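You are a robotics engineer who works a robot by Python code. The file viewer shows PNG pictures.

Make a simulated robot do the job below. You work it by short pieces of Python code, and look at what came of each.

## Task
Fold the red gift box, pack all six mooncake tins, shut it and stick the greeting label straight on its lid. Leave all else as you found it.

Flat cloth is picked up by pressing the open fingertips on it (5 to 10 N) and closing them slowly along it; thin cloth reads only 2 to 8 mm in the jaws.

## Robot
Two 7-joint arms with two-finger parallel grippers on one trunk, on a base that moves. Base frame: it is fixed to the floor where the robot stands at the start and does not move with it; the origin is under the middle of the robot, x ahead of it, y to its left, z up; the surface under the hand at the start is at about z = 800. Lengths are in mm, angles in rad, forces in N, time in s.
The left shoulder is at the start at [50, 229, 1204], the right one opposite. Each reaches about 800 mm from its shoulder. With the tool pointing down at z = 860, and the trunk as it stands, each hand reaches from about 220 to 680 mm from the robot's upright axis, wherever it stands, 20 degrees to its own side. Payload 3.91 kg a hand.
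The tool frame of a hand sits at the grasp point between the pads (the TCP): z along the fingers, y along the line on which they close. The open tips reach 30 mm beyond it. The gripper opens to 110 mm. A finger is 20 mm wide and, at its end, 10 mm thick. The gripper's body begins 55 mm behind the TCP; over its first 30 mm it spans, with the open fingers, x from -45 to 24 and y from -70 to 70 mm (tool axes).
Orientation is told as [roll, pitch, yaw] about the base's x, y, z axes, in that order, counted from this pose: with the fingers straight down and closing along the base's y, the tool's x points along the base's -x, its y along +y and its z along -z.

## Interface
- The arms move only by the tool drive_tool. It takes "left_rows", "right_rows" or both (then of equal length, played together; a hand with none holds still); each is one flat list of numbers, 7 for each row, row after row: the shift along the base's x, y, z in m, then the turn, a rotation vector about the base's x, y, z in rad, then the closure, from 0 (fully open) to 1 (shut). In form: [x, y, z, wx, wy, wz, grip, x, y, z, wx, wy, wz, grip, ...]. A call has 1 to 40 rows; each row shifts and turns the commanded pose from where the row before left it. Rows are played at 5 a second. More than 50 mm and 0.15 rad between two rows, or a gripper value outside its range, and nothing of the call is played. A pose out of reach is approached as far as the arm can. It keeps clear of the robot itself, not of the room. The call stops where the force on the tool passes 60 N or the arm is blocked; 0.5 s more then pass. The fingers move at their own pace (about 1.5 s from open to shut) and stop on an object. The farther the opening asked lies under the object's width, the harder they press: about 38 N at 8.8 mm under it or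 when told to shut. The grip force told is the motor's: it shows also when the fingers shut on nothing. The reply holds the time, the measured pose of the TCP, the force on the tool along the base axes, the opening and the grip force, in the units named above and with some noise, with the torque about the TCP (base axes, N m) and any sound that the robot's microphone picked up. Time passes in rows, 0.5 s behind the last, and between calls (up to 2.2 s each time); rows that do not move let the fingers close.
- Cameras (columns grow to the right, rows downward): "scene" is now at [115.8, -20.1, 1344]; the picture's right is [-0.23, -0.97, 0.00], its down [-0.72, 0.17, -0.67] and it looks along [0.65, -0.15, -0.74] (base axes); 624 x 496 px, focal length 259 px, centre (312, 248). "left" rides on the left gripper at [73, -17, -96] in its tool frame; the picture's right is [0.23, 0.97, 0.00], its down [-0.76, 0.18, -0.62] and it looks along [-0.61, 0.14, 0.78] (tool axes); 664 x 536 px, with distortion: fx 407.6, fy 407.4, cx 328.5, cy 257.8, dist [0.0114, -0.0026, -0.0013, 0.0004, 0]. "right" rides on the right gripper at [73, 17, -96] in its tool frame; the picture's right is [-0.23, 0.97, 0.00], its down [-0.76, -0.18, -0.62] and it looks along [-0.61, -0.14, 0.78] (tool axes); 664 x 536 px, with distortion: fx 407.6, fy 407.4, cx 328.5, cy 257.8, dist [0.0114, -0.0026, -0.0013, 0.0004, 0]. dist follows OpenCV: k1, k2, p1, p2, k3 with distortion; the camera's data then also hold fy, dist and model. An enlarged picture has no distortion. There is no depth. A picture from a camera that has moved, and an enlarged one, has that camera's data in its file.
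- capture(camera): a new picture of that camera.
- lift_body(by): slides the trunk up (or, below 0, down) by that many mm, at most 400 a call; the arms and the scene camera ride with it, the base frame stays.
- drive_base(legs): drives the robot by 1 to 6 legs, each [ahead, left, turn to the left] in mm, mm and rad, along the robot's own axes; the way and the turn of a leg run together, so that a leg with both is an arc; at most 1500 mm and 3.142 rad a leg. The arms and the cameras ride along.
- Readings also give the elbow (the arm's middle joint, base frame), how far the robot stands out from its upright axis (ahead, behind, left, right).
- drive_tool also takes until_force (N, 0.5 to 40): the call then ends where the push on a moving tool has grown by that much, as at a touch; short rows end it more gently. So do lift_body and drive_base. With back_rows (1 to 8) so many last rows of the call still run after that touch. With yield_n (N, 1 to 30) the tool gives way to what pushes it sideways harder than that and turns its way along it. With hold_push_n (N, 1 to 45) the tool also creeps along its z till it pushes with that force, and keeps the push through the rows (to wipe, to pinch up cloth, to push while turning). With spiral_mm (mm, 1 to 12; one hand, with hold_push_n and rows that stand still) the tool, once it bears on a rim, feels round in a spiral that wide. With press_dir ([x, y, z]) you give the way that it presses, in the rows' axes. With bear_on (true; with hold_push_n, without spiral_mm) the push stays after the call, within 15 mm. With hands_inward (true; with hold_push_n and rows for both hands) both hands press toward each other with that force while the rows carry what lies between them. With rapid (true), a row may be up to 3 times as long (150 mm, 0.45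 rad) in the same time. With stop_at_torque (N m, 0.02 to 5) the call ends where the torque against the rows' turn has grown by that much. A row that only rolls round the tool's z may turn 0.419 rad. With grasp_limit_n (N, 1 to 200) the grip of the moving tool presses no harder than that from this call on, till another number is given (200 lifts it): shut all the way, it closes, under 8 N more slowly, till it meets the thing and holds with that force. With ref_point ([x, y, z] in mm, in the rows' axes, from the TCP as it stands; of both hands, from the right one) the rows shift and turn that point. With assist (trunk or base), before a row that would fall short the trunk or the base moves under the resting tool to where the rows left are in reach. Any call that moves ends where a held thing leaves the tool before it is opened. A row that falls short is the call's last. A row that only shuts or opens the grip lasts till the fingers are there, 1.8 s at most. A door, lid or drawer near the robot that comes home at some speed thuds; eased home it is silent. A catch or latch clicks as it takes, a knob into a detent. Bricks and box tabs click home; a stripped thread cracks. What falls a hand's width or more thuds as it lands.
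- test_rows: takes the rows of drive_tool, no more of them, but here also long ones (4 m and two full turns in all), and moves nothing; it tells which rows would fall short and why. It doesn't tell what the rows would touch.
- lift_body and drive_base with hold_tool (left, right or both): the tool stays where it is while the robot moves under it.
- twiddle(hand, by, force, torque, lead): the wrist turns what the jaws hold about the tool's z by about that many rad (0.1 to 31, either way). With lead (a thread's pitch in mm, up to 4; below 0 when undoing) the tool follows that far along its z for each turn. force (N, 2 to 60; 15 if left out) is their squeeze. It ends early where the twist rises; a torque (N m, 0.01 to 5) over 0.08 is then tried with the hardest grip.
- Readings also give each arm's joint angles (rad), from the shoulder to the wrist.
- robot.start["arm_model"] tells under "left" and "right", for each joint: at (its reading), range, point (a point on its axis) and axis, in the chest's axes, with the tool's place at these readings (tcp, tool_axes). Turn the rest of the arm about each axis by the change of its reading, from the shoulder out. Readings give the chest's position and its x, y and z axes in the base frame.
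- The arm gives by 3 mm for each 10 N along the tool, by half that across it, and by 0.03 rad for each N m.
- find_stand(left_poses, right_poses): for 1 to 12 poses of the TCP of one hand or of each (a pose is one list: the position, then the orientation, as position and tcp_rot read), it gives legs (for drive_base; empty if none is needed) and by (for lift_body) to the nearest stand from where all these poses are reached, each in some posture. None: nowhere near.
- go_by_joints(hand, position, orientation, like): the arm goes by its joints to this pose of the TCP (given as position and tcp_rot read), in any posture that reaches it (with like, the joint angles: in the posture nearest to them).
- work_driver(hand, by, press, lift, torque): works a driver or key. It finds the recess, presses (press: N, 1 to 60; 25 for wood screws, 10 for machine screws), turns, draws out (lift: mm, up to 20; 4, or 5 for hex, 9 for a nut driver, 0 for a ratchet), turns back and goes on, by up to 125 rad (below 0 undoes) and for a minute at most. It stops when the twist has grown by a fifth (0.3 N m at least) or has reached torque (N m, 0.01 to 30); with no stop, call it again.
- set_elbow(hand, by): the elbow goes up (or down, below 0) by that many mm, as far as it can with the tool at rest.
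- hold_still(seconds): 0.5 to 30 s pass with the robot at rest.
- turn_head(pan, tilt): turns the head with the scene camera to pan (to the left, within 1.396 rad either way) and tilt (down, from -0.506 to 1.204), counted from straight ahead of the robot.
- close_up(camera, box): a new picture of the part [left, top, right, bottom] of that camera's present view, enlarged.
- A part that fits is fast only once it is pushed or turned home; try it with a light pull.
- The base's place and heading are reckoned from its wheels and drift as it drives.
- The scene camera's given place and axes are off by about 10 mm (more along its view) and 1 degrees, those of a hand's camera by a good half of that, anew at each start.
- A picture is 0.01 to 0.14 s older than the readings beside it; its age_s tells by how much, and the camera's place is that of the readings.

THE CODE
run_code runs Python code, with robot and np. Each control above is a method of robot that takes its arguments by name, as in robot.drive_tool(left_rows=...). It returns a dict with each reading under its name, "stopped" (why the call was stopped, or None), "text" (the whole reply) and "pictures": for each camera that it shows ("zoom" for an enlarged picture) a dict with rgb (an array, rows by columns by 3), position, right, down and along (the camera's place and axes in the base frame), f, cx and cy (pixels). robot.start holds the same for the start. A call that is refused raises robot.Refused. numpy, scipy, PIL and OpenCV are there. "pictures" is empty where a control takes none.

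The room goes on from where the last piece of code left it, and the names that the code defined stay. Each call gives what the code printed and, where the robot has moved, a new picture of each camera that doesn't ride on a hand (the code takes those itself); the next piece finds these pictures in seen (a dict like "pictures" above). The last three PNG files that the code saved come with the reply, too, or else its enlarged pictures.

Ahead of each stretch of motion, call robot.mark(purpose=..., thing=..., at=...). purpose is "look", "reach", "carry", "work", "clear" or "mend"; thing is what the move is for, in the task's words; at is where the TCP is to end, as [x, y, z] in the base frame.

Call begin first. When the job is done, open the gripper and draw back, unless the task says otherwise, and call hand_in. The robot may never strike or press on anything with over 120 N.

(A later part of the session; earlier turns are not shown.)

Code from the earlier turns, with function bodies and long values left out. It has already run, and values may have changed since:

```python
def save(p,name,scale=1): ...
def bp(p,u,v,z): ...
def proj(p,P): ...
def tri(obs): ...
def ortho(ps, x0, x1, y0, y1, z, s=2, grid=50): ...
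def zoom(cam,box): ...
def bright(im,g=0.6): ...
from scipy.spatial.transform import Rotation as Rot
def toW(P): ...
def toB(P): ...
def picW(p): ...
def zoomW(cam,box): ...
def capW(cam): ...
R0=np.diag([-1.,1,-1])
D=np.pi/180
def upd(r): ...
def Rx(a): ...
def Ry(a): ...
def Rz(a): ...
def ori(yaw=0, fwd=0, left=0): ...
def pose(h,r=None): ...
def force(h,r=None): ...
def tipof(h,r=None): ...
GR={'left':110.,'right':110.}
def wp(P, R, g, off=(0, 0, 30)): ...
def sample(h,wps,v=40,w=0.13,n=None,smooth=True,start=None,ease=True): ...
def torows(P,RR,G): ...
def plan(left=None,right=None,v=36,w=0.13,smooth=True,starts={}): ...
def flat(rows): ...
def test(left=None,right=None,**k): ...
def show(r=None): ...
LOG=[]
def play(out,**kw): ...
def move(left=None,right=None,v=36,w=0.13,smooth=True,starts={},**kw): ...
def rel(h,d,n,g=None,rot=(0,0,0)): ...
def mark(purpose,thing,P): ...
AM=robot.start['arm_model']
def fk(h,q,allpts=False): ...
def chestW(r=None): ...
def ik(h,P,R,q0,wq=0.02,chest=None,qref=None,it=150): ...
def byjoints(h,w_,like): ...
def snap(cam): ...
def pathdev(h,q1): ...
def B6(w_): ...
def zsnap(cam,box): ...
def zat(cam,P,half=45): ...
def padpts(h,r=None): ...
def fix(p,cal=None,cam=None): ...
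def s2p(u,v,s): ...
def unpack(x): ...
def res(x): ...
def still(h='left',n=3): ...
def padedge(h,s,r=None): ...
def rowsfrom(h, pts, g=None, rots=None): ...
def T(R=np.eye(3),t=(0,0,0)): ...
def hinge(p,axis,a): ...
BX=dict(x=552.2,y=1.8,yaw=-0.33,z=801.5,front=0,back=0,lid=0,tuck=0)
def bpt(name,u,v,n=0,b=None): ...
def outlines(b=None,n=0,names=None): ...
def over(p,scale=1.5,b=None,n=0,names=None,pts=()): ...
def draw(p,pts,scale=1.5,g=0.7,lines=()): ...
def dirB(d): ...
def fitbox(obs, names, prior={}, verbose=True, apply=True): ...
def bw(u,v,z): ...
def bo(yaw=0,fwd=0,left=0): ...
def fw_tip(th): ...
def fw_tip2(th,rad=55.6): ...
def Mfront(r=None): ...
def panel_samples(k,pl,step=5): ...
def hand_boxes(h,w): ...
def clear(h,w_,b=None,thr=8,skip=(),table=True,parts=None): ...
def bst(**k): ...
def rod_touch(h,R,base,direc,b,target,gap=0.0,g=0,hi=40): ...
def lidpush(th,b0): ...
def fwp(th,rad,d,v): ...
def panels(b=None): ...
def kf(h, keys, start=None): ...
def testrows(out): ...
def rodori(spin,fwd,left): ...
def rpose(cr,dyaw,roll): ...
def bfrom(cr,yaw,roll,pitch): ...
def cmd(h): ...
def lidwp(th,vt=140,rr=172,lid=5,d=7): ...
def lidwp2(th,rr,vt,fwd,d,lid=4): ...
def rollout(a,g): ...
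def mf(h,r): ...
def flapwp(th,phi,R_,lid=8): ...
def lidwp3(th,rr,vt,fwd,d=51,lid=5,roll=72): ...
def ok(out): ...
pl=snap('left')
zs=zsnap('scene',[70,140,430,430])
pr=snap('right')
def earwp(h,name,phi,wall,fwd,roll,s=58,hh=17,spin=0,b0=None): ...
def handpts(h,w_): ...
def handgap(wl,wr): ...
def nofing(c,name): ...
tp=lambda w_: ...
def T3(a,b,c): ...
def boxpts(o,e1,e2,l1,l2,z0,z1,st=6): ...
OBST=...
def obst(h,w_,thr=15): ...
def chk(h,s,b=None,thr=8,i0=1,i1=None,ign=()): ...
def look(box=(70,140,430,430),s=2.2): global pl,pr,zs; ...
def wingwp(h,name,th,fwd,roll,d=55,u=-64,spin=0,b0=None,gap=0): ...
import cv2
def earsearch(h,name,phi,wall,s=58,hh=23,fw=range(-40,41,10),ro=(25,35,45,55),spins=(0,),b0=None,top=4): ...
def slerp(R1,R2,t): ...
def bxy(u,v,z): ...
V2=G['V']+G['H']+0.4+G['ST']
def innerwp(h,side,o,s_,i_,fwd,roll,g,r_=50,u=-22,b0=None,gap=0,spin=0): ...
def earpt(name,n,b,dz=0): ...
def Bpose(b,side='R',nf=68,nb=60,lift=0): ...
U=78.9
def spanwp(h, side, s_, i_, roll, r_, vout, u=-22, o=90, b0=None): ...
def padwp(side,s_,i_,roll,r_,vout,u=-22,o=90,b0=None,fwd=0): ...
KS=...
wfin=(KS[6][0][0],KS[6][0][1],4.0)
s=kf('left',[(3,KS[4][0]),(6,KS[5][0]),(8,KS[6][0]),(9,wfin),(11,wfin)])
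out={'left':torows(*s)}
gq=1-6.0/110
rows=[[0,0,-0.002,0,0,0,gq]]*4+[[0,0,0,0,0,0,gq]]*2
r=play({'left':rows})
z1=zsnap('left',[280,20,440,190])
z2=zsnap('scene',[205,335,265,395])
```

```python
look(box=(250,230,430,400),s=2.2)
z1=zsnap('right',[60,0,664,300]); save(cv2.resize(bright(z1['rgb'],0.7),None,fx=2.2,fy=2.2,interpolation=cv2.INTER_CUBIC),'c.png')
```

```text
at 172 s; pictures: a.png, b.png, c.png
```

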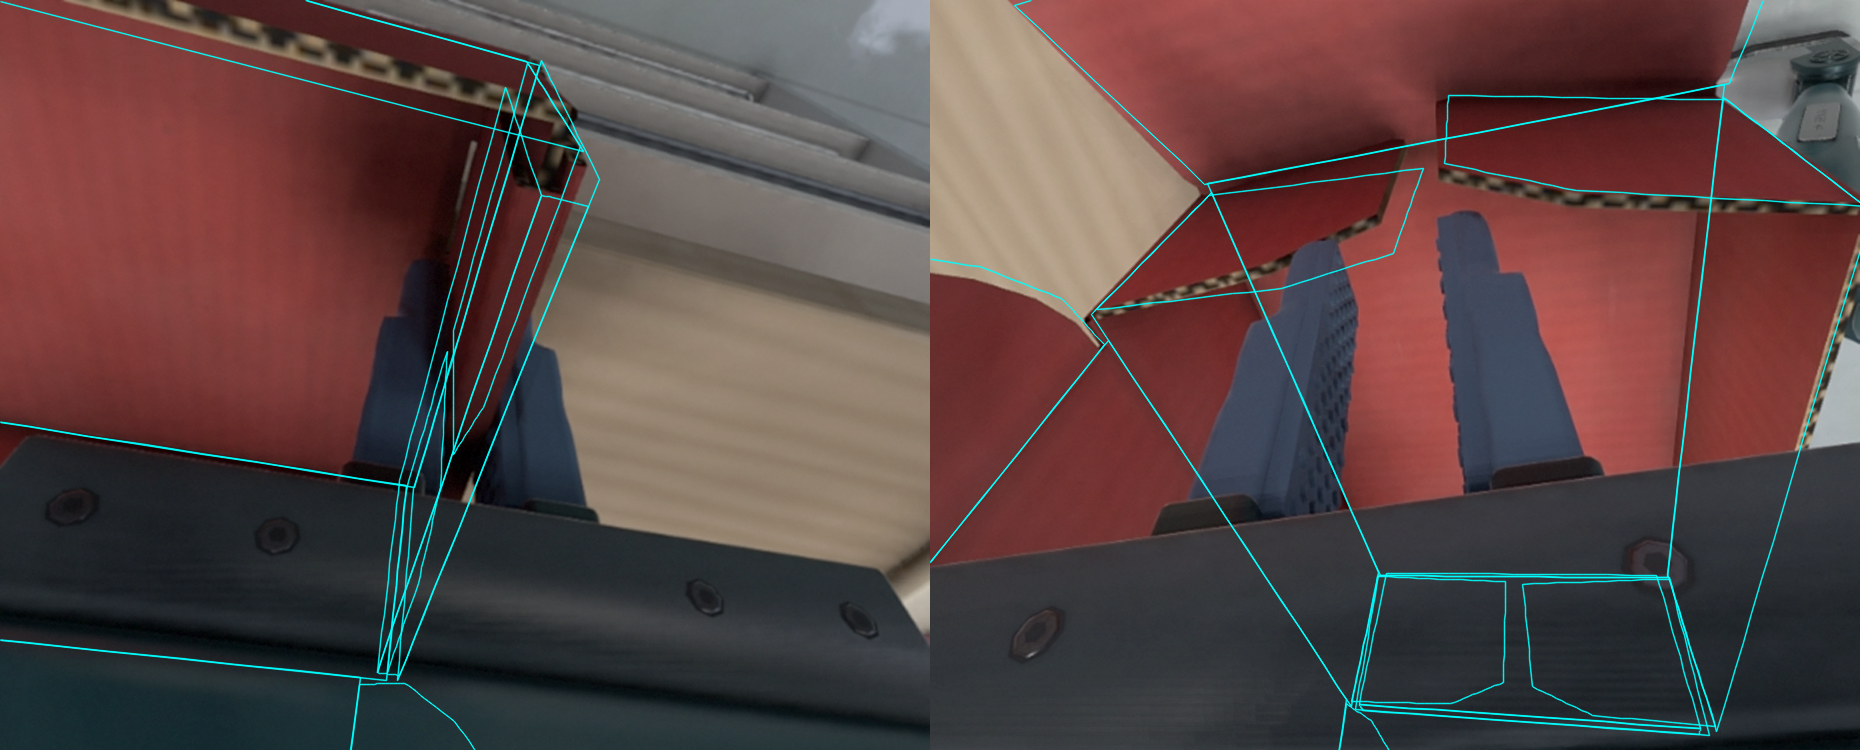

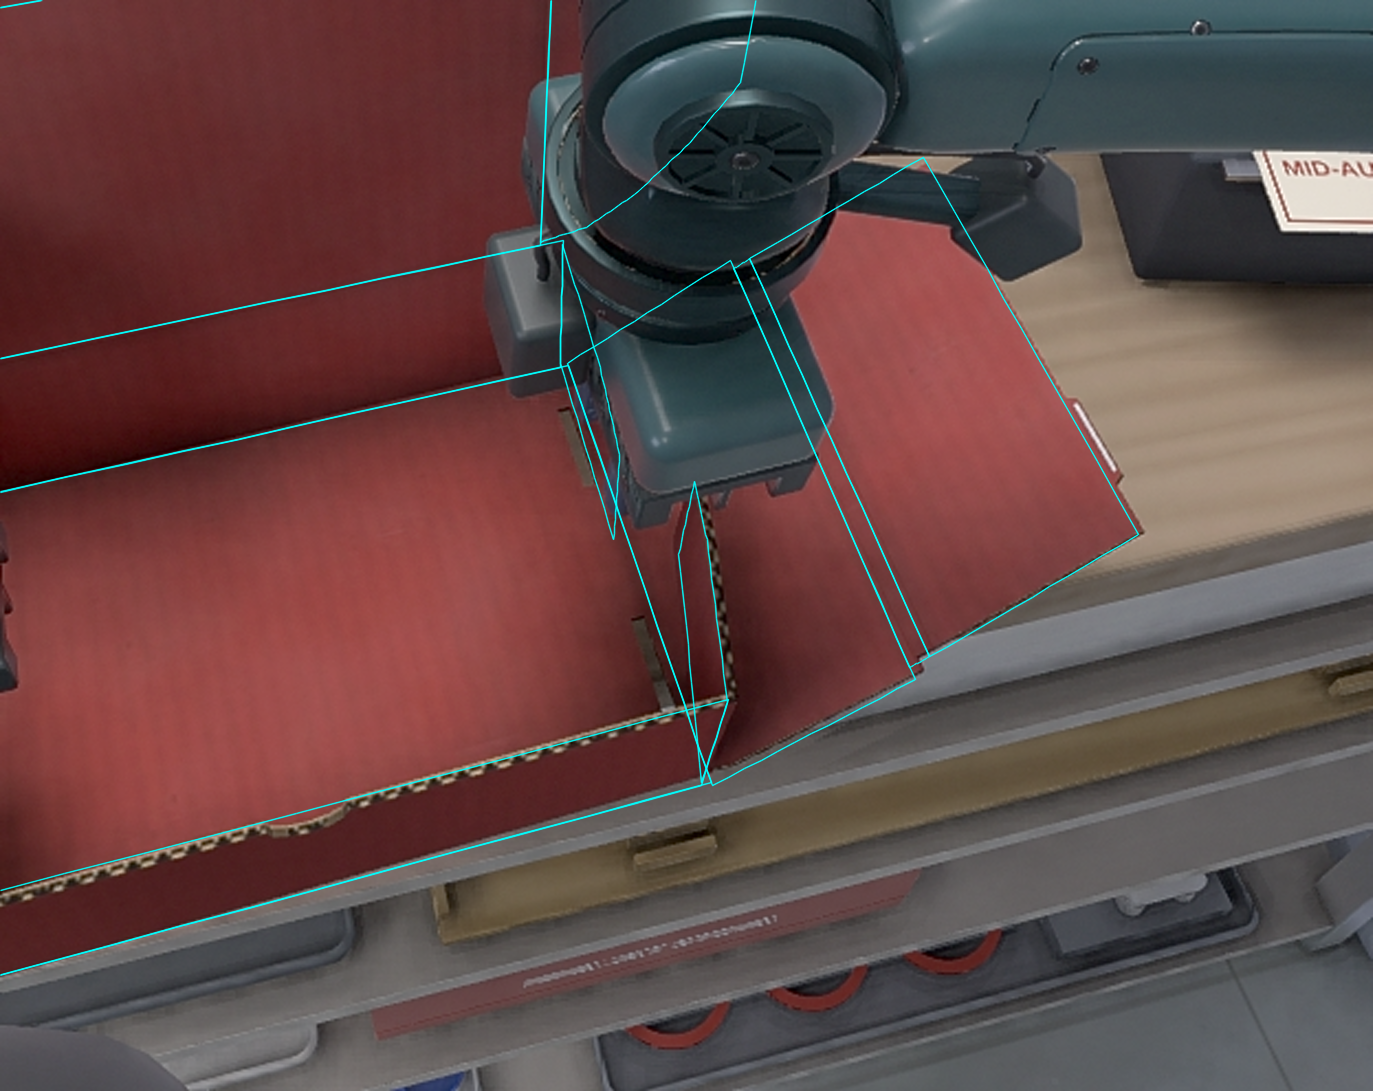

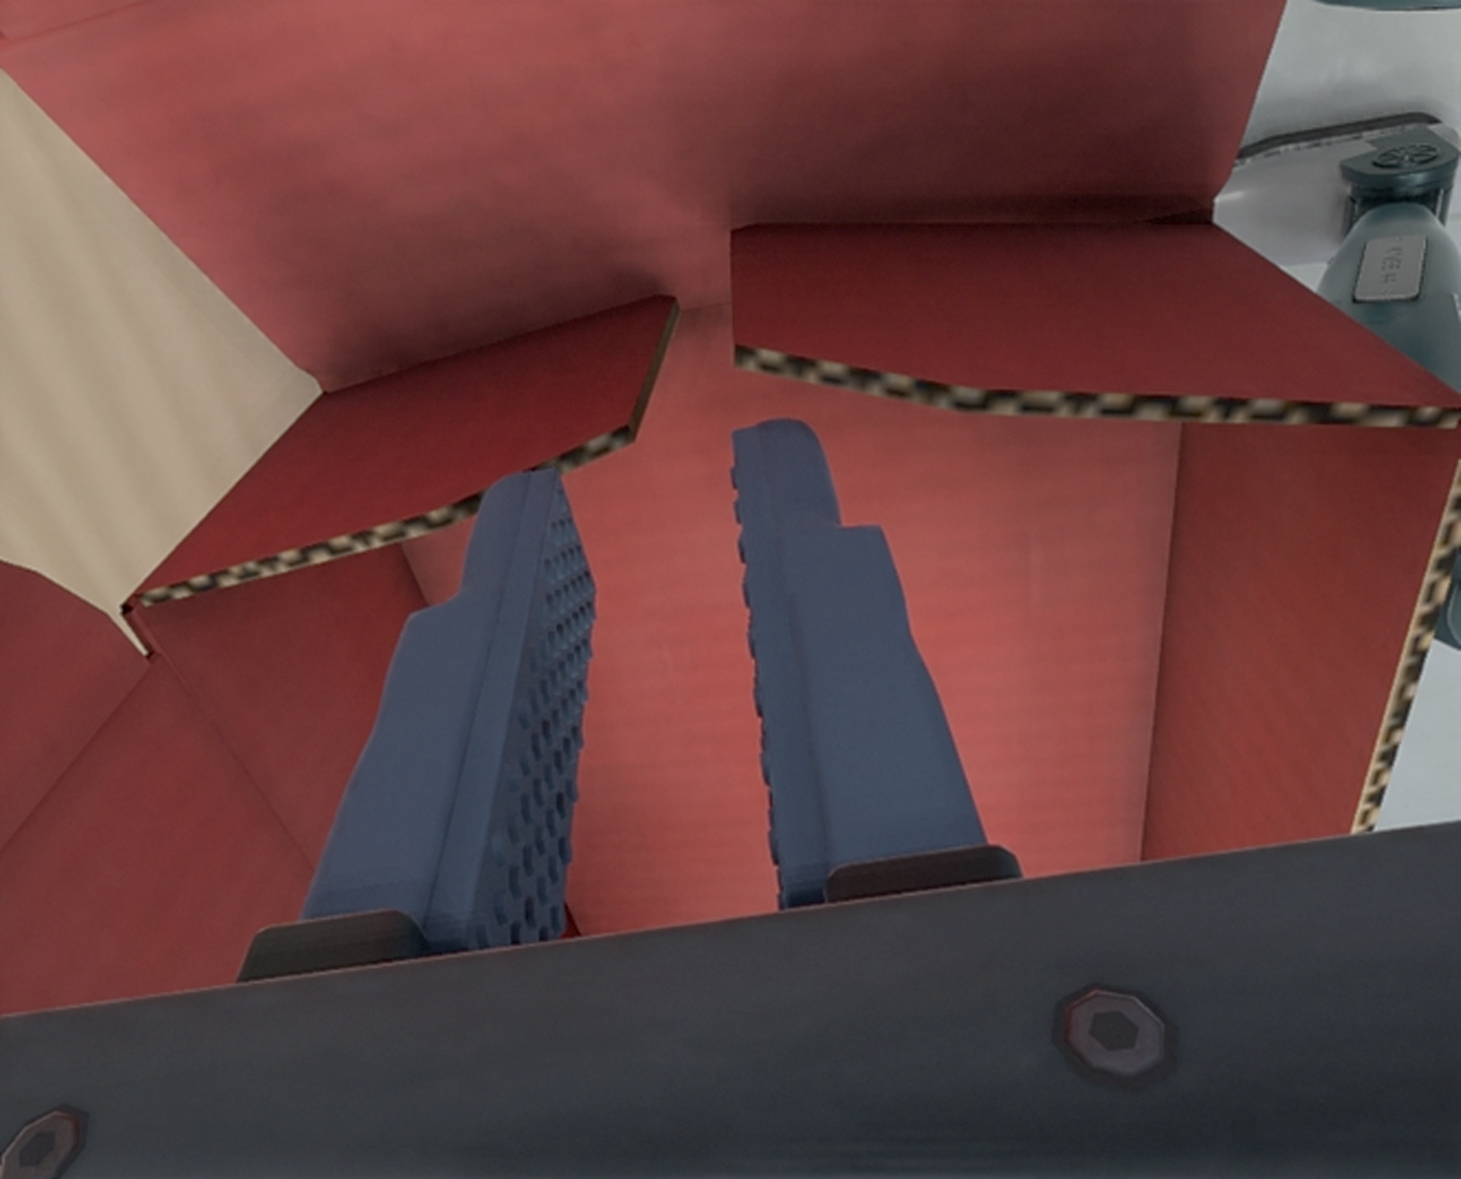

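```python
obs=[(zs,2.2,'base',58,-116.2,1,564,409),(zs,2.2,'base',26,-116.2,1,588,485),(zs,2.2,'base',-26,-116.2,1,637,618),
(pr,1.4,'base',78.9,-122.7,1,271,186),(pr,1.4,'base',-78.9,-122.7,1,790,84),
(pl,1.4,'base',-78.9,122.7,0,533,62),(pl,1.4,'base',-58,116.2,1,478,143),(pl,1.4,'front',-78.9-72.6,119.5,0,566,112),
(pr,1.4,'back',78.9+72.6,-119.5,0,160,318),(pr,1.4,'ebR',U+55,-194,0,452,215),(pr,1.4,'efR',-U-55,-194,0,510,176),(zs,2.2,'iR',-73,-(V2+70.5),0,1143,533)]
fitbox(obs,['x','y','yaw','front','back','efR','ebR','oR'])
Rb=Rz(BX['yaw']); BX['lid']=3
keysW=[(36,0,0,42,40,0,40,-60),(55,0,0,30,48,10,45,-50),(75,0,0,15,46,28,50,-35),(90,0,0,5,42,44,53,-24),(90.5,22,0,0,33,54,54,-22),(90.5,55,0,0,18,60,54,-22)]
RWG=[]
for o,s_,i_,fwd,roll,g,r_,u in keysW:
    b0=bst(efR=90,ebR=90) if o>50 else None
    w_,b_=innerwp('right','R',o,s_,i_,fwd,roll,g,r_,u,b0=b0); RWG.append((w_,b_))
    print(o,s_,np.round(tp(w_),1),[c for c in clear('right',w_,b_,thr=12)+obst('right',w_,thr=30)], handgap((pose('left')[0],pose('left')[1],9),w_))
Rr=pose('right')[1]; t0=tipof('right'); Rt=RWG[0][0][1]
k=[(2,wp(t0+np.array([-4,-3,26]),slerp(Rr,Rt,0.04),20)),(6,wp((350,-165,905),slerp(Rr,Rt,0.33),10)),(10,wp((300,-212,885),slerp(Rr,Rt,0.63),0)),(13,wp((287,-232,856),slerp(Rr,Rt,0.87),0)),(15,wp(tp(RWG[0][0])+np.array([-14,-4,-6]),Rt,0)),(17,RWG[0][0])]
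s=kf('right',k); chk('right',s,i0=2,thr=10)
k2=k+[(20,RWG[1][0]),(23,RWG[2][0]),(26,RWG[3][0]),(29,RWG[4][0]),(33,RWG[5][0])]
s=kf('right',k2); out={'right':torows(*s)}; testrows(out)
```

```text
{'x': 383.1, 'y': -4.02, 'yaw': 1.95, 'front': 84.58, 'back': 89.73, 'efR': 78.73, 'ebR': 85.63, 'oR': 31.67} resid mm [ 0.2 -0.1  1.1 -0.1  0.5  0.8 -0.5  0.4 -1.3 -0.9  0.1 -0.6  1.5  0.3  1.8  0.7  0.1 -0.5 -0.1  0.   0.2  0.   0.9 -0.7]
36 0 [ 331.1 -240.6  853.3] [('tip+', 'iR', 7.6), ('fin+', 'iR', 0.1)] 275.0
55 0 [ 340.2 -212.9  891.9] [('tip+', 'iR', 1.6), ('fin+', 'iR', 0.1)] 244.0
75 0 [ 354.1 -180.3  911.7] [('tip+', 'iR', 0.0), ('fin+', 'iR', 7.3)] 206.0
90 0 [ 364.1 -152.6  916.2] [('tip+', 'iR', 0.0)] 173.0
90.5 22 [ 365.5 -132.5  914.1] [('tip+', 'iR', 0.1)] 146.0
90.5 55 [ 364.7 -110.8  899.4] [('tip+', 'iR', 0.1)] 118.0
   right 15 [('tip+', 'iR', 6.2), ('fin+', 'iR', 8.7)]
   right 16 [('tip+', 'iR', 2.6), ('fin+', 'iR', 0.8)]
   right 17 [('tip+', 'iR', -2.6), ('fin+', 'iR', -3.6), ('tip-', 'iR', 6.0), ('fin-', 'iR', 4.2)]
right 33 rows; max step 22.1 0.16
right hand would fall short: row 30, 31, 32, 33 (row 30: joint 2, 7 at its end (1 is at the shoulder); short by 7.0 mm and 0.07 rad; another posture of the arm reaches the last pose; with assist the robot looks for a place from which the rows are in reach)
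at 172 s; pictures: scene
```

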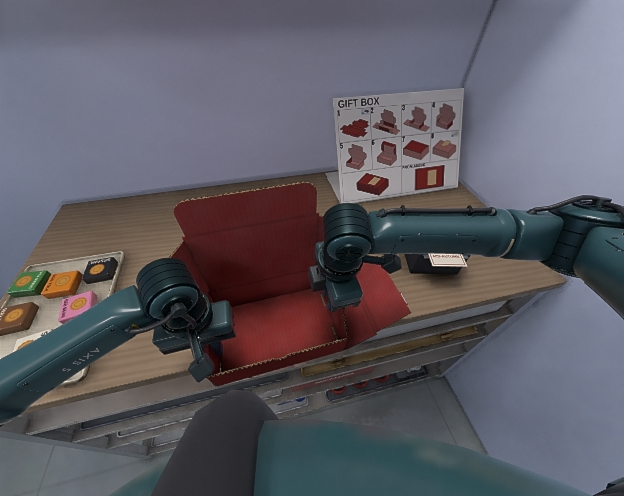

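```python
am=robot.start['arm_model']
for h in am: 
    try: print(h,[j['range'] for j in am[h]['joints']])
    except Exception as e: print(h,am[h].keys() if hasattr(am[h],'keys') else am[h])
for r_ in LOG[-22:]:
    p,R_=pose('right',r_); print(r_['time_s'],np.round(p+30*R_[:,2]),np.round(Rot.from_matrix(R_@R0).as_euler('xyz')/D),r_['right_joint angles'])
```

```text
left dict_keys(['at', 'range', 'point', 'axis', 'slides', 'tcp', 'tool_axes'])
right dict_keys(['at', 'range', 'point', 'axis', 'slides', 'tcp', 'tool_axes'])
110.3 [ 425. -100.  845.] [41. -9. -6.] [0.761, 0.929, -1.215, 1.904, 1.374, -0.763, 0.808]
112.3 [441. -74. 833.] [ 40. -14. -10.] [0.756, 0.843, -1.255, 1.899, 1.084, -0.714, 1.035]
114.1 [ 436. -162.  839.] [ 39. -14. -10.] [0.728, 1.079, -1.216, 1.923, 1.367, -0.651, 0.745]
116.5 [ 277. -183.  815.] [ 40. -28. -21.] [-0.148, 1.333, -0.974, 2.368, -0.353, -0.482, 2.005]
119.8 [325. -77. 835.] [35. 11.  9.] [0.88, 0.845, -1.367, 1.918, 1.618, -1.082, 0.777]
123.3 [ 313. -171.  773.] [ 43. -39. -29.] [-0.333, 0.997, -0.794, 2.155, -0.665, -0.518, 1.986]
125.1 [ 314. -168.  832.] [ 49. -32. -30.] [-0.298, 1.187, -0.747, 2.328, -0.445, -0.459, 2.032]
126.6 [ 320. -138.  859.] [ 48. -26. -24.] [0.026, 1.223, -0.944, 2.396, 0.009, -0.504, 1.782]
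131.9 [394. -43. 803.] [-0.  0. 92.] [1.025, 0.387, -1.496, 1.705, 1.052, -1.508, -0.286]
136.0 [394. -43. 803.] [-0.  0. 92.] [1.026, 0.387, -1.496, 1.705, 1.054, -1.508, -0.288]
140.0 [394. -43. 803.] [-0.  0. 92.] [1.025, 0.387, -1.496, 1.705, 1.052, -1.508, -0.288]
143.4 [394. -43. 803.] [-0.  0. 92.] [1.025, 0.387, -1.496, 1.703, 1.052, -1.506, -0.29]
147.2 [394. -43. 803.] [ 0.  0. 92.] [1.025, 0.387, -1.496, 1.703, 1.052, -1.506, -0.291]
150.7 [396. -42. 803.] [-0. -0. 92.] [1.038, 0.386, -1.51, 1.7, 1.063, -1.492, -0.283]
154.1 [323. -47. 801.] [-1.  0. 91.] [0.962, 0.447, -1.56, 1.96, 0.948, -1.545, -0.077]
156.5 [339. -45. 802.] [-2. -0. 91.] [0.976, 0.442, -1.548, 1.918, 0.958, -1.531, -0.112]
158.7 [339. -45. 802.] [-2. -0. 91.] [0.976, 0.44, -1.546, 1.916, 0.96, -1.532, -0.112]
162.2 [ 392. -137.  895.] [-3.  1. 91.] [1.133, 0.712, -1.37, 2.03, 1.189, -1.625, -0.321]
165.3 [ 392. -121.  865.] [-8. -0. 91.] [1.066, 0.682, -1.419, 2.056, 1.011, -1.559, -0.255]
168.3 [ 389. -120.  864.] [-8. -0. 91.] [1.084, 0.684, -1.442, 2.051, 1.028, -1.545, -0.251]
170.7 [ 389. -120.  864.] [-8. -0. 91.] [1.082, 0.684, -1.44, 2.049, 1.028, -1.543, -0.253]
172.0 [ 390. -121.  864.] [-8. -0. 91.] [1.082, 0.684, -1.442, 2.049, 1.026, -1.543, -0.253]
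at 172 s; pictures: none, as the robot has not moved
```

```python
print(AM['right']['range'])
BX['oR']=33
keysW=[(33,0,0,14,56,0,52,-26),(55,0,0,10,50,10,52,-25),(75,0,0,6,46,28,52,-24),(90,0,0,3,42,44,53,-22),(90.5,22,0,0,33,54,54,-22),(90.5,55,0,0,18,60,54,-22)]
RWG=[]
for o,s_,i_,fwd,roll,g,r_,u in keysW:
    b0=bst(efR=90,ebR=90) if o>50 else None
    w_,b_=innerwp('right','R',o,s_,i_,fwd,roll,g,r_,u,b0=b0); RWG.append((w_,b_))
    print(o,s_,np.round(tp(w_),1),[c for c in clear('right',w_,b_,thr=12)+obst('right',w_,thr=40)])
Rt=RWG[0][0][1]
k=[(2,wp(t0+np.array([-3,-4,26]),slerp(Rr,Rt,0.05),20)),(6,wp((365,-190,905),slerp(Rr,Rt,0.34),10)),(10,wp((352,-262,900),slerp(Rr,Rt,0.63),0)),(13,wp((352,-278,872),slerp(Rr,Rt,0.86),0)),(15,wp(tp(RWG[0][0])+np.array([-3,-22,-2]),Rt,0)),(17,RWG[0][0])]
s=kf('right',k); chk('right',s,i0=2,thr=10); print([obst('right',(s[0][i],s[1][i],0),thr=30) for i in range(8,18)])
k2=k+[(20,RWG[1][0]),(23,RWG[2][0]),(26,RWG[3][0]),(29,RWG[4][0]),(33,RWG[5][0])]
s=kf('right',k2); out={'right':torows(*s)}; testrows(out)
```

```text
[[-1.15192, 2.96706], [-0.40143, 2.56563], [-2.56563, 2.56563], [0.03491, 2.51327], [-2.86234, 2.86234], [-2.00713, 2.00713], [-3.00197, 3.00197]]
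33 0 [ 365.3 -244.2  863.8] [('tip+', 'iR', -0.0), ('fin+', 'iR', 2.1), ('tip-', 'iR', 10.0), ('fin-', 'iR', 10.4), ('body', 'dispenser', 38.7), ('sidebox', 'dispenser', 32.3)]
55 0 [ 365.2 -213.8  898.8] [('tip+', 'iR', 0.0), ('fin+', 'iR', 5.3)]
75 0 [ 365.1 -179.5  913.9] [('tip+', 'iR', 0.0), ('fin+', 'iR', 9.8)]
90 0 [ 366.1 -152.4  916.2] [('tip+', 'iR', 0.0)]
90.5 22 [ 365.5 -132.5  914.1] [('tip+', 'iR', 0.1)]
90.5 55 [ 364.7 -110.8  899.4] [('tip+', 'iR', 0.1)]
   right 3 [('body', 'dR', 9.8)]
   right 16 [('tip+', 'iR', 8.5)]
   right 17 [('tip+', 'iR', -0.0), ('fin+', 'iR', 2.1), ('tip-', 'iR', 10.0)]
[[], [], [], [], [('body', 'dispenser', 28.5)], [('body', 'dispenser', 22.4)], [('body', 'dispenser', 27.6)], [('sidebox', 'dispenser', 25.3)], [('sidebox', 'dispenser', 26.0)], []]
right 33 rows; max step 23.7 0.149
every row is in reach
at 172 s; pictures: scene
```

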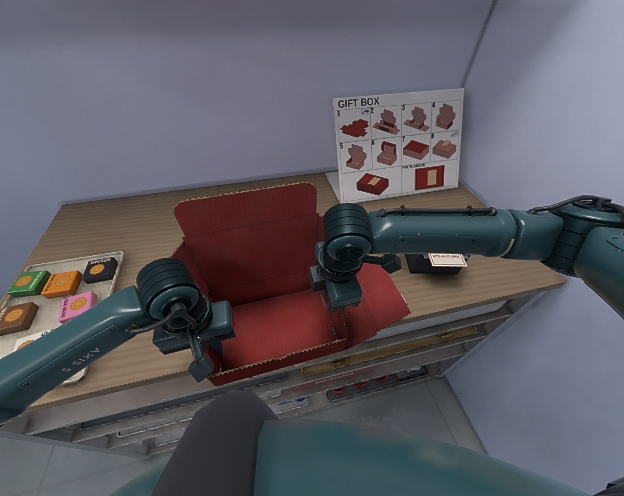

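```python
print(OBST['dispenser'].min(0),OBST['dispenser'].max(0))
rows=out['right']; gl=1-GR['left']/110
rl=[[0,0,0.002,0,0,0,gl]]*2+[[0,0,0,0,0,0,gl]]*15
mark('reach','red gift box: right side wall',tp(RWG[0][0])); r=play({'right':rows[:17],'left':rl}); look()
```

```text
[ 390.97  -488.032  800.   ] [ 552.592 -347.     876.   ]
t 176.5 stopped: None trunk [-424.0, 79.0] []
  left tip [357.1 115.3 821. ] rpy [ 0.1 -0.3  1.5] F [-1.   0.2 19.9] M [-0.01  0.09  0.09] w 8.9 gf 23.4
  right tip [ 366.5 -244.2  861.5] rpy [57.1 -8.  -9.6] F [ 0.4 -0.1 -0.2] M [-0.03 -0.02  0.01] w 0.0 gf 29.2
at 177 s; pictures: scene, a.png, b.png
```

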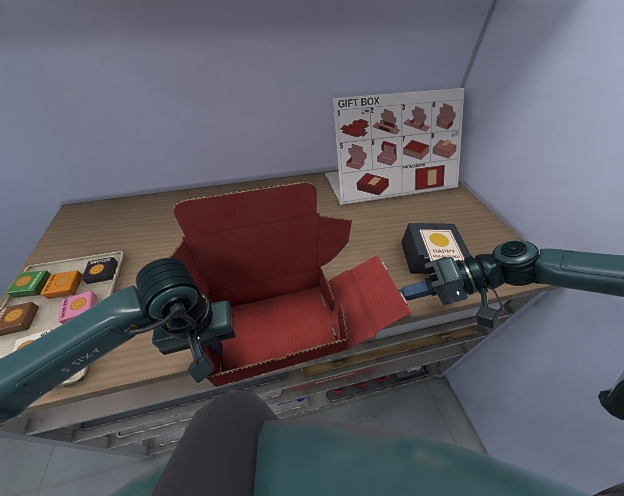

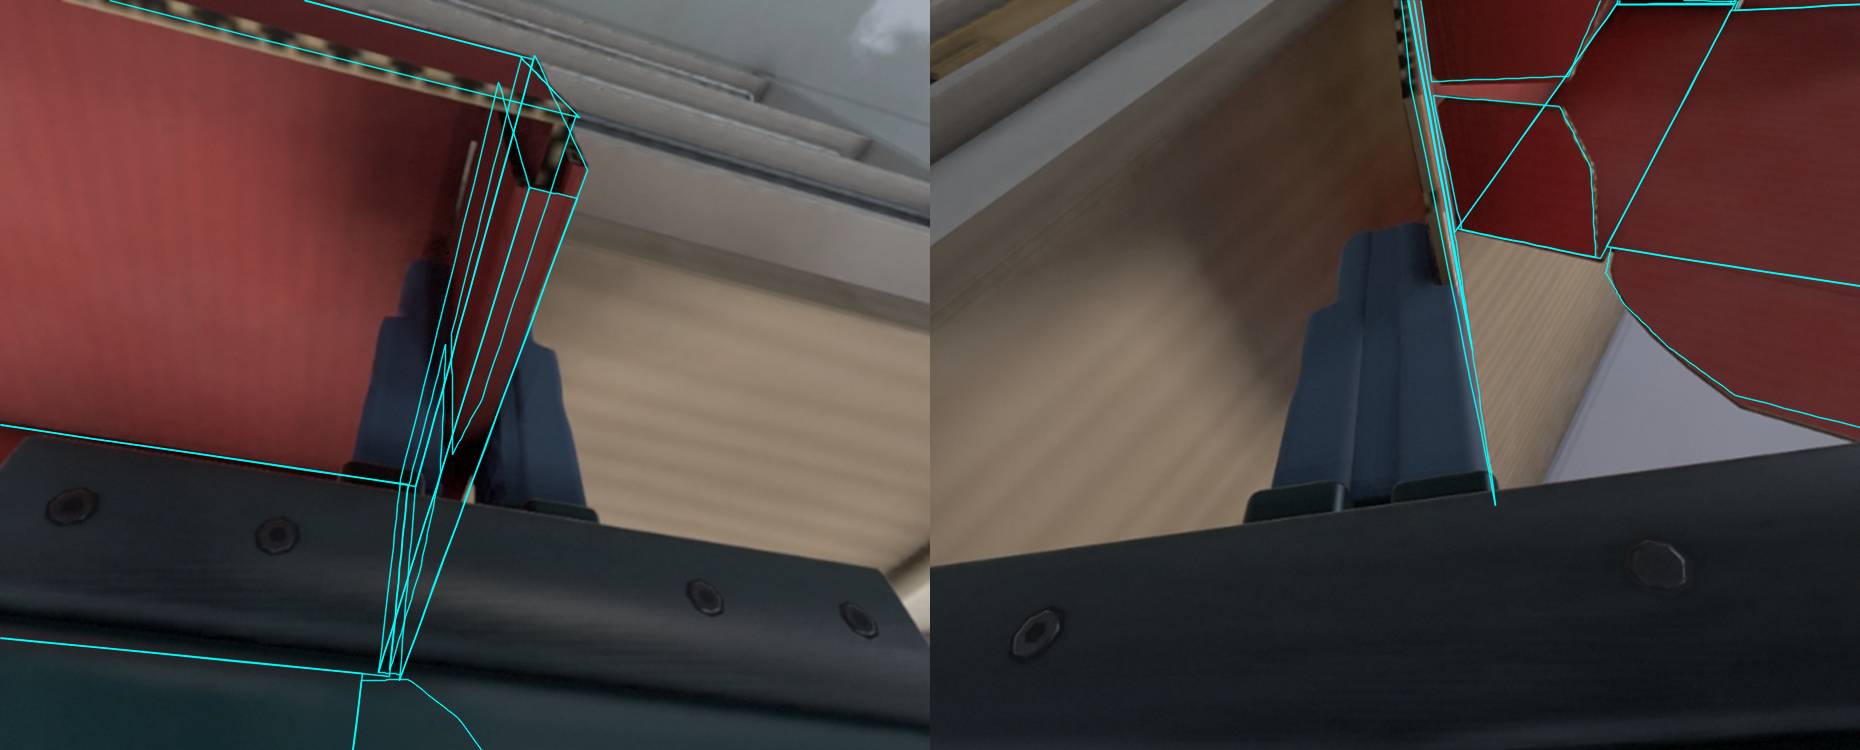

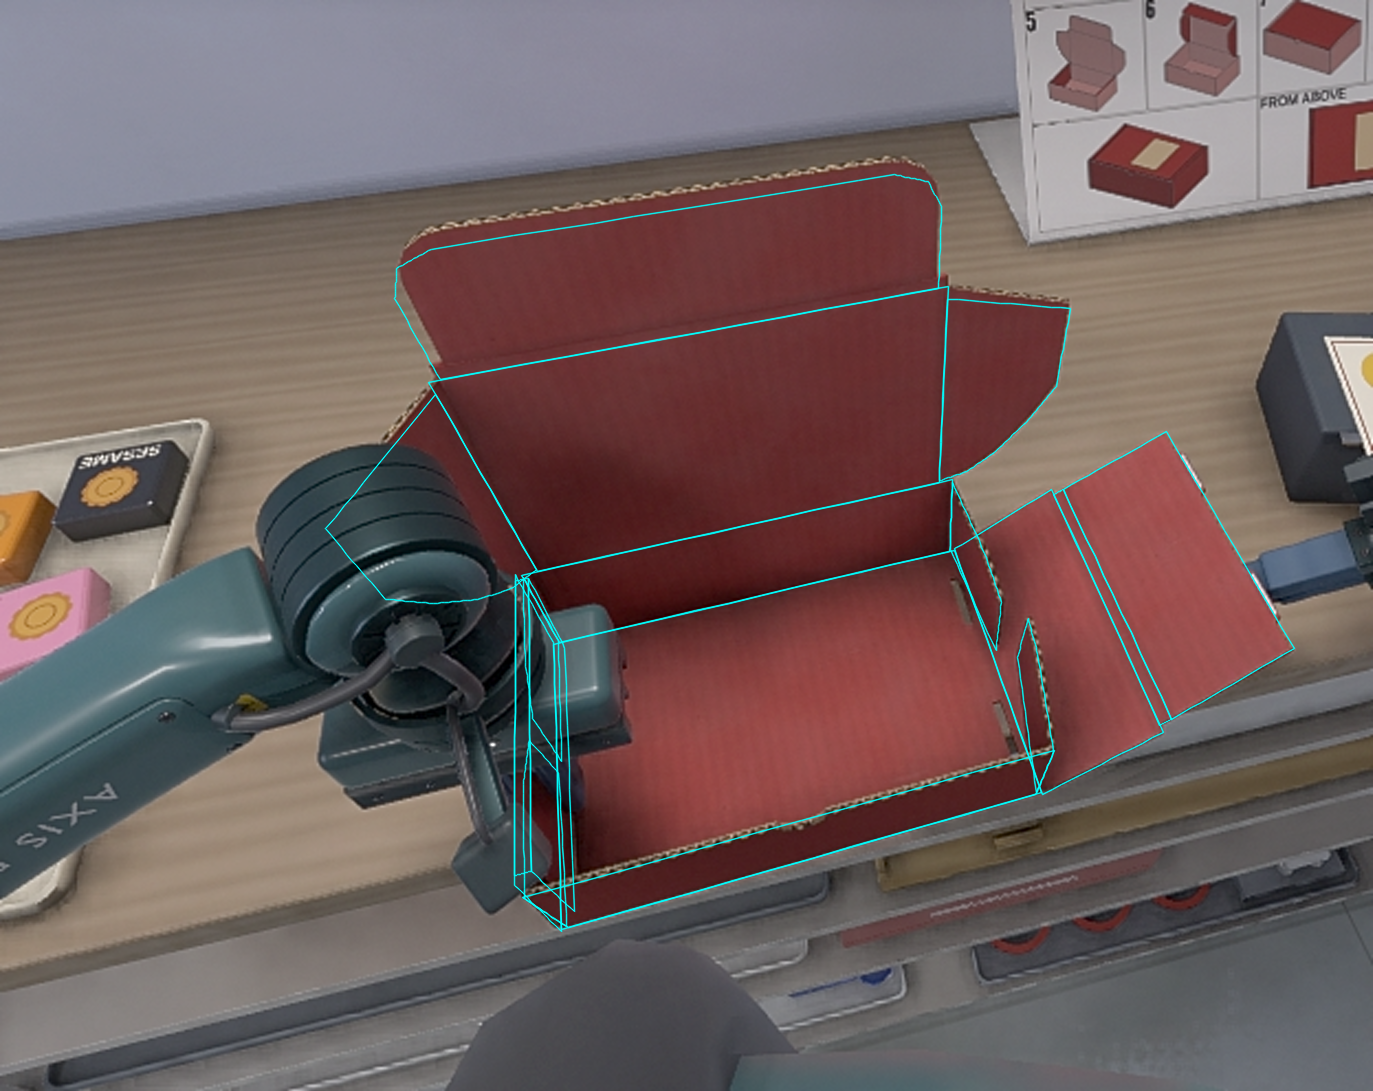

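```python
BX['lid']=1
s=kf('right',[(4,RWG[1][0])]); mark('work','red gift box: raise right side wall',tp(RWG[3][0])); r=play({'right':torows(*s)}); BX.update(oR=55,efR=86,ebR=87); look()
```

```text
t 177.7 stopped: None trunk [-424.0, 79.0] []
  left tip [357.1 115.3 821. ] rpy [ 0.1 -0.3  1.4] F [-1.3  0.8 20.9] M [-0.03 -0.    0.09] w 8.9 gf 24.3
  right tip [ 364.2 -213.2  897.1] rpy [50.1 -6.  -5.6] F [-0.6  0.1 -0.6] M [-0.03 -0.01  0.03] w 10.1 gf 0.1
at 178 s; pictures: scene, a.png, b.png
```

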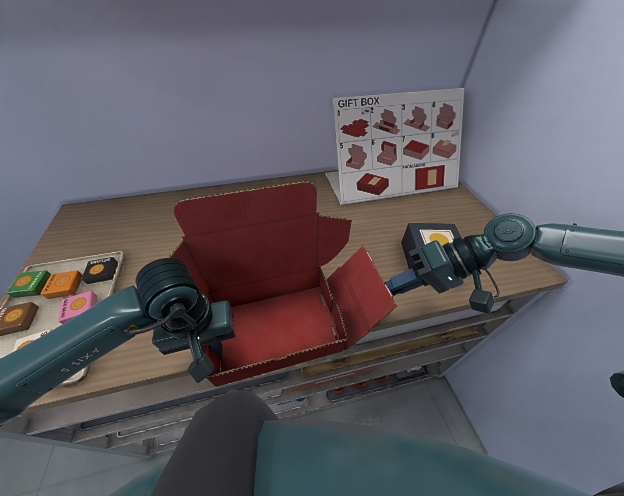

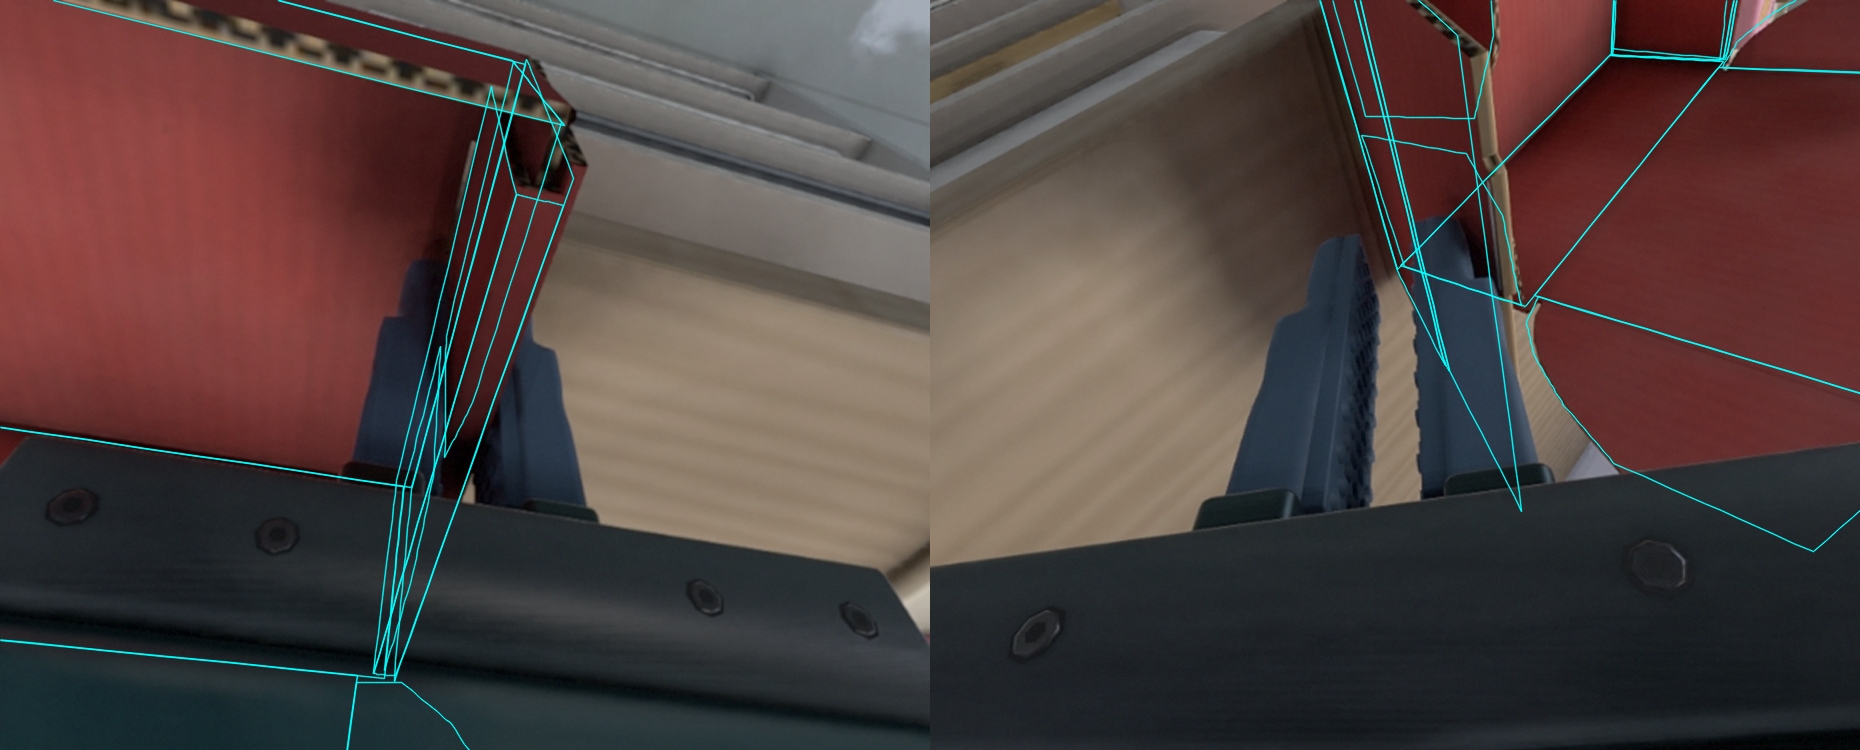

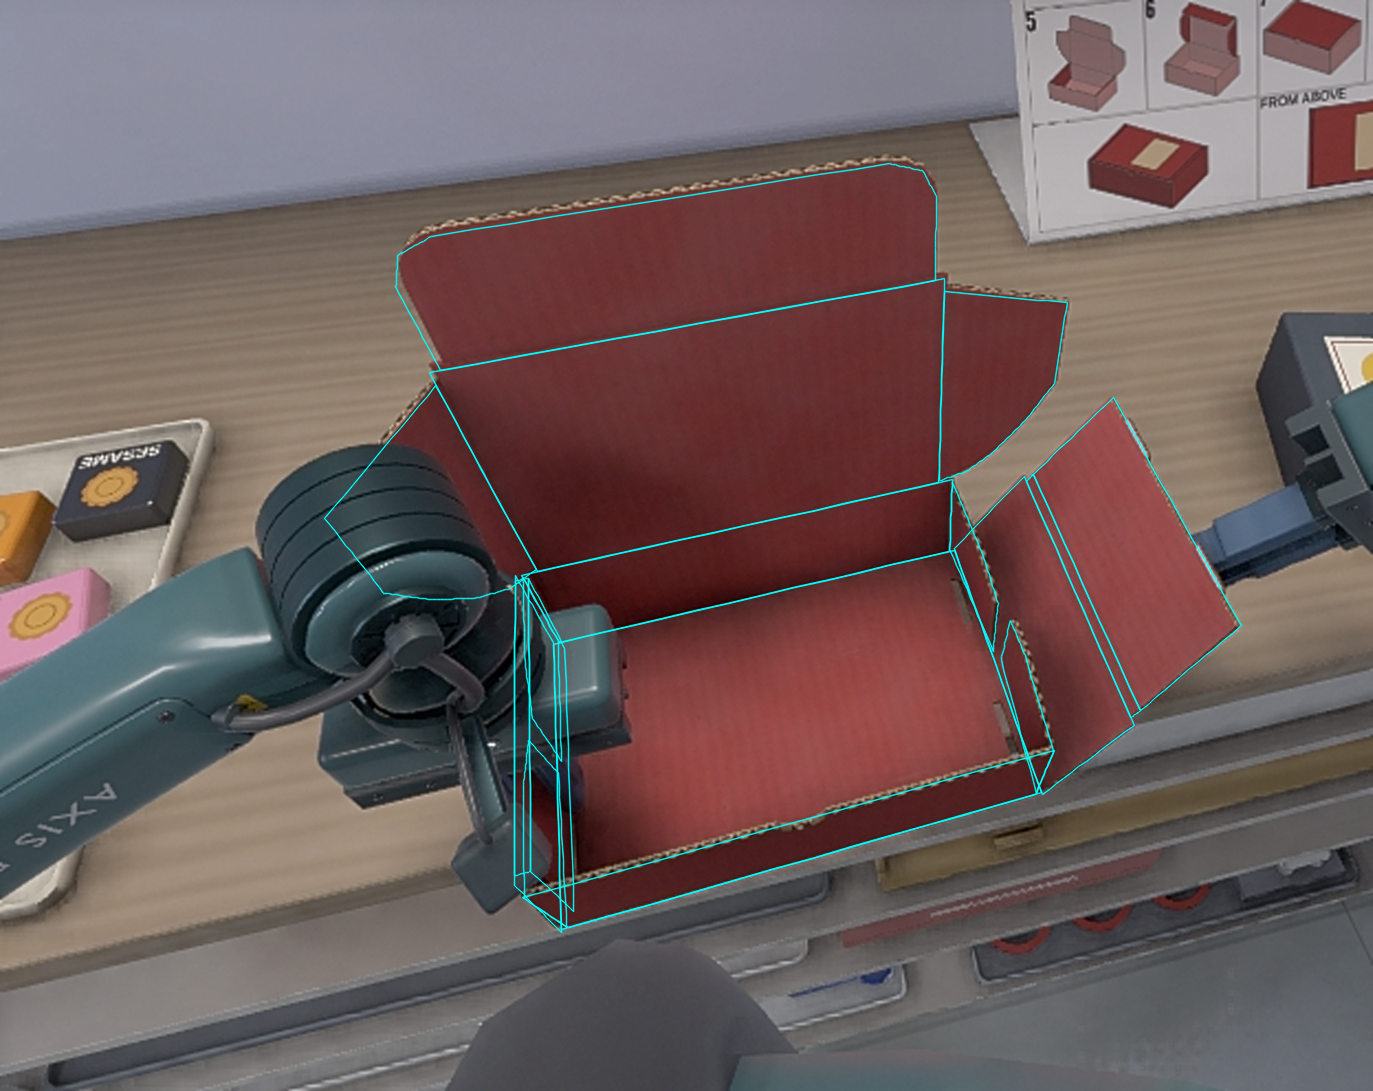

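```python
BX.update(efR=90,ebR=90)
KS=[spanwp('right','R',75,0,13,54,131),spanwp('right','R',92,0,9,54,128),padwp('R',100,12,5,52,126),padwp('R',102,33,2,55,125),padwp('R',100,58,0,57,124.2),padwp('R',94,80,0,58,123.8),padwp('R',90,90,0,58,123.7)]
for w_,b_ in KS: print(np.round(tp(w_),1),round(w_[2],1),[c for c in clear('right',w_,b_,thr=8) if c[1] not in('efR','ebR','sR','oR','iR')],handgap((pose('left')[0],pose('left')[1],9),w_))
s=kf('right',[(3,RWG[2][0]),(6,RWG[3][0]),(9,RWG[4][0]),(13,RWG[5][0]),(15,KS[0][0]),(17,KS[1][0]),(20,KS[2][0]),(23,KS[3][0])]); out={'right':torows(*s)}; testrows(out)
if ok(out):
    mark('work','red gift box: fold right inner wall down',tp(KS[3][0])); r=play(out); BX.update(oR=90,sR=100,iR=35); look()
```

```text
[ 364.5 -104.8  883. ] 63.5 [] 102.0
[ 364.4 -102.1  868.4] 61.9 [] 91.0
[ 364.4 -101.4  852.2] 58.8 [] 84.0
[ 364.5 -105.4  834.1] 48.6 [] 84.0
[ 364.8 -113.7  820.8] 30.5 [] 89.0
[ 365.1 -121.   816.4] 14.9 [] 96.0
[ 365.2 -124.   816.5] 8.8 [] 99.0
right 23 rows; max step 14.8 0.065
every row is in reach
t 182.8 stopped: None trunk [-424.0, 79.0] []
  left tip [357.1 115.2 821. ] rpy [ 0.  -0.2  1.2] F [-0.8 -0.9 20.9] M [-0.02  0.    0.  ] w 8.9 gf 23.5
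  right tip [ 364.8 -104.5  836.9] rpy [ 2.3 -0.3  1.9] F [0.2 0.6 2.7] M [0.09 0.02 0.01] w 48.7 gf 0.3
at 183 s; pictures: scene, a.png, b.png
```

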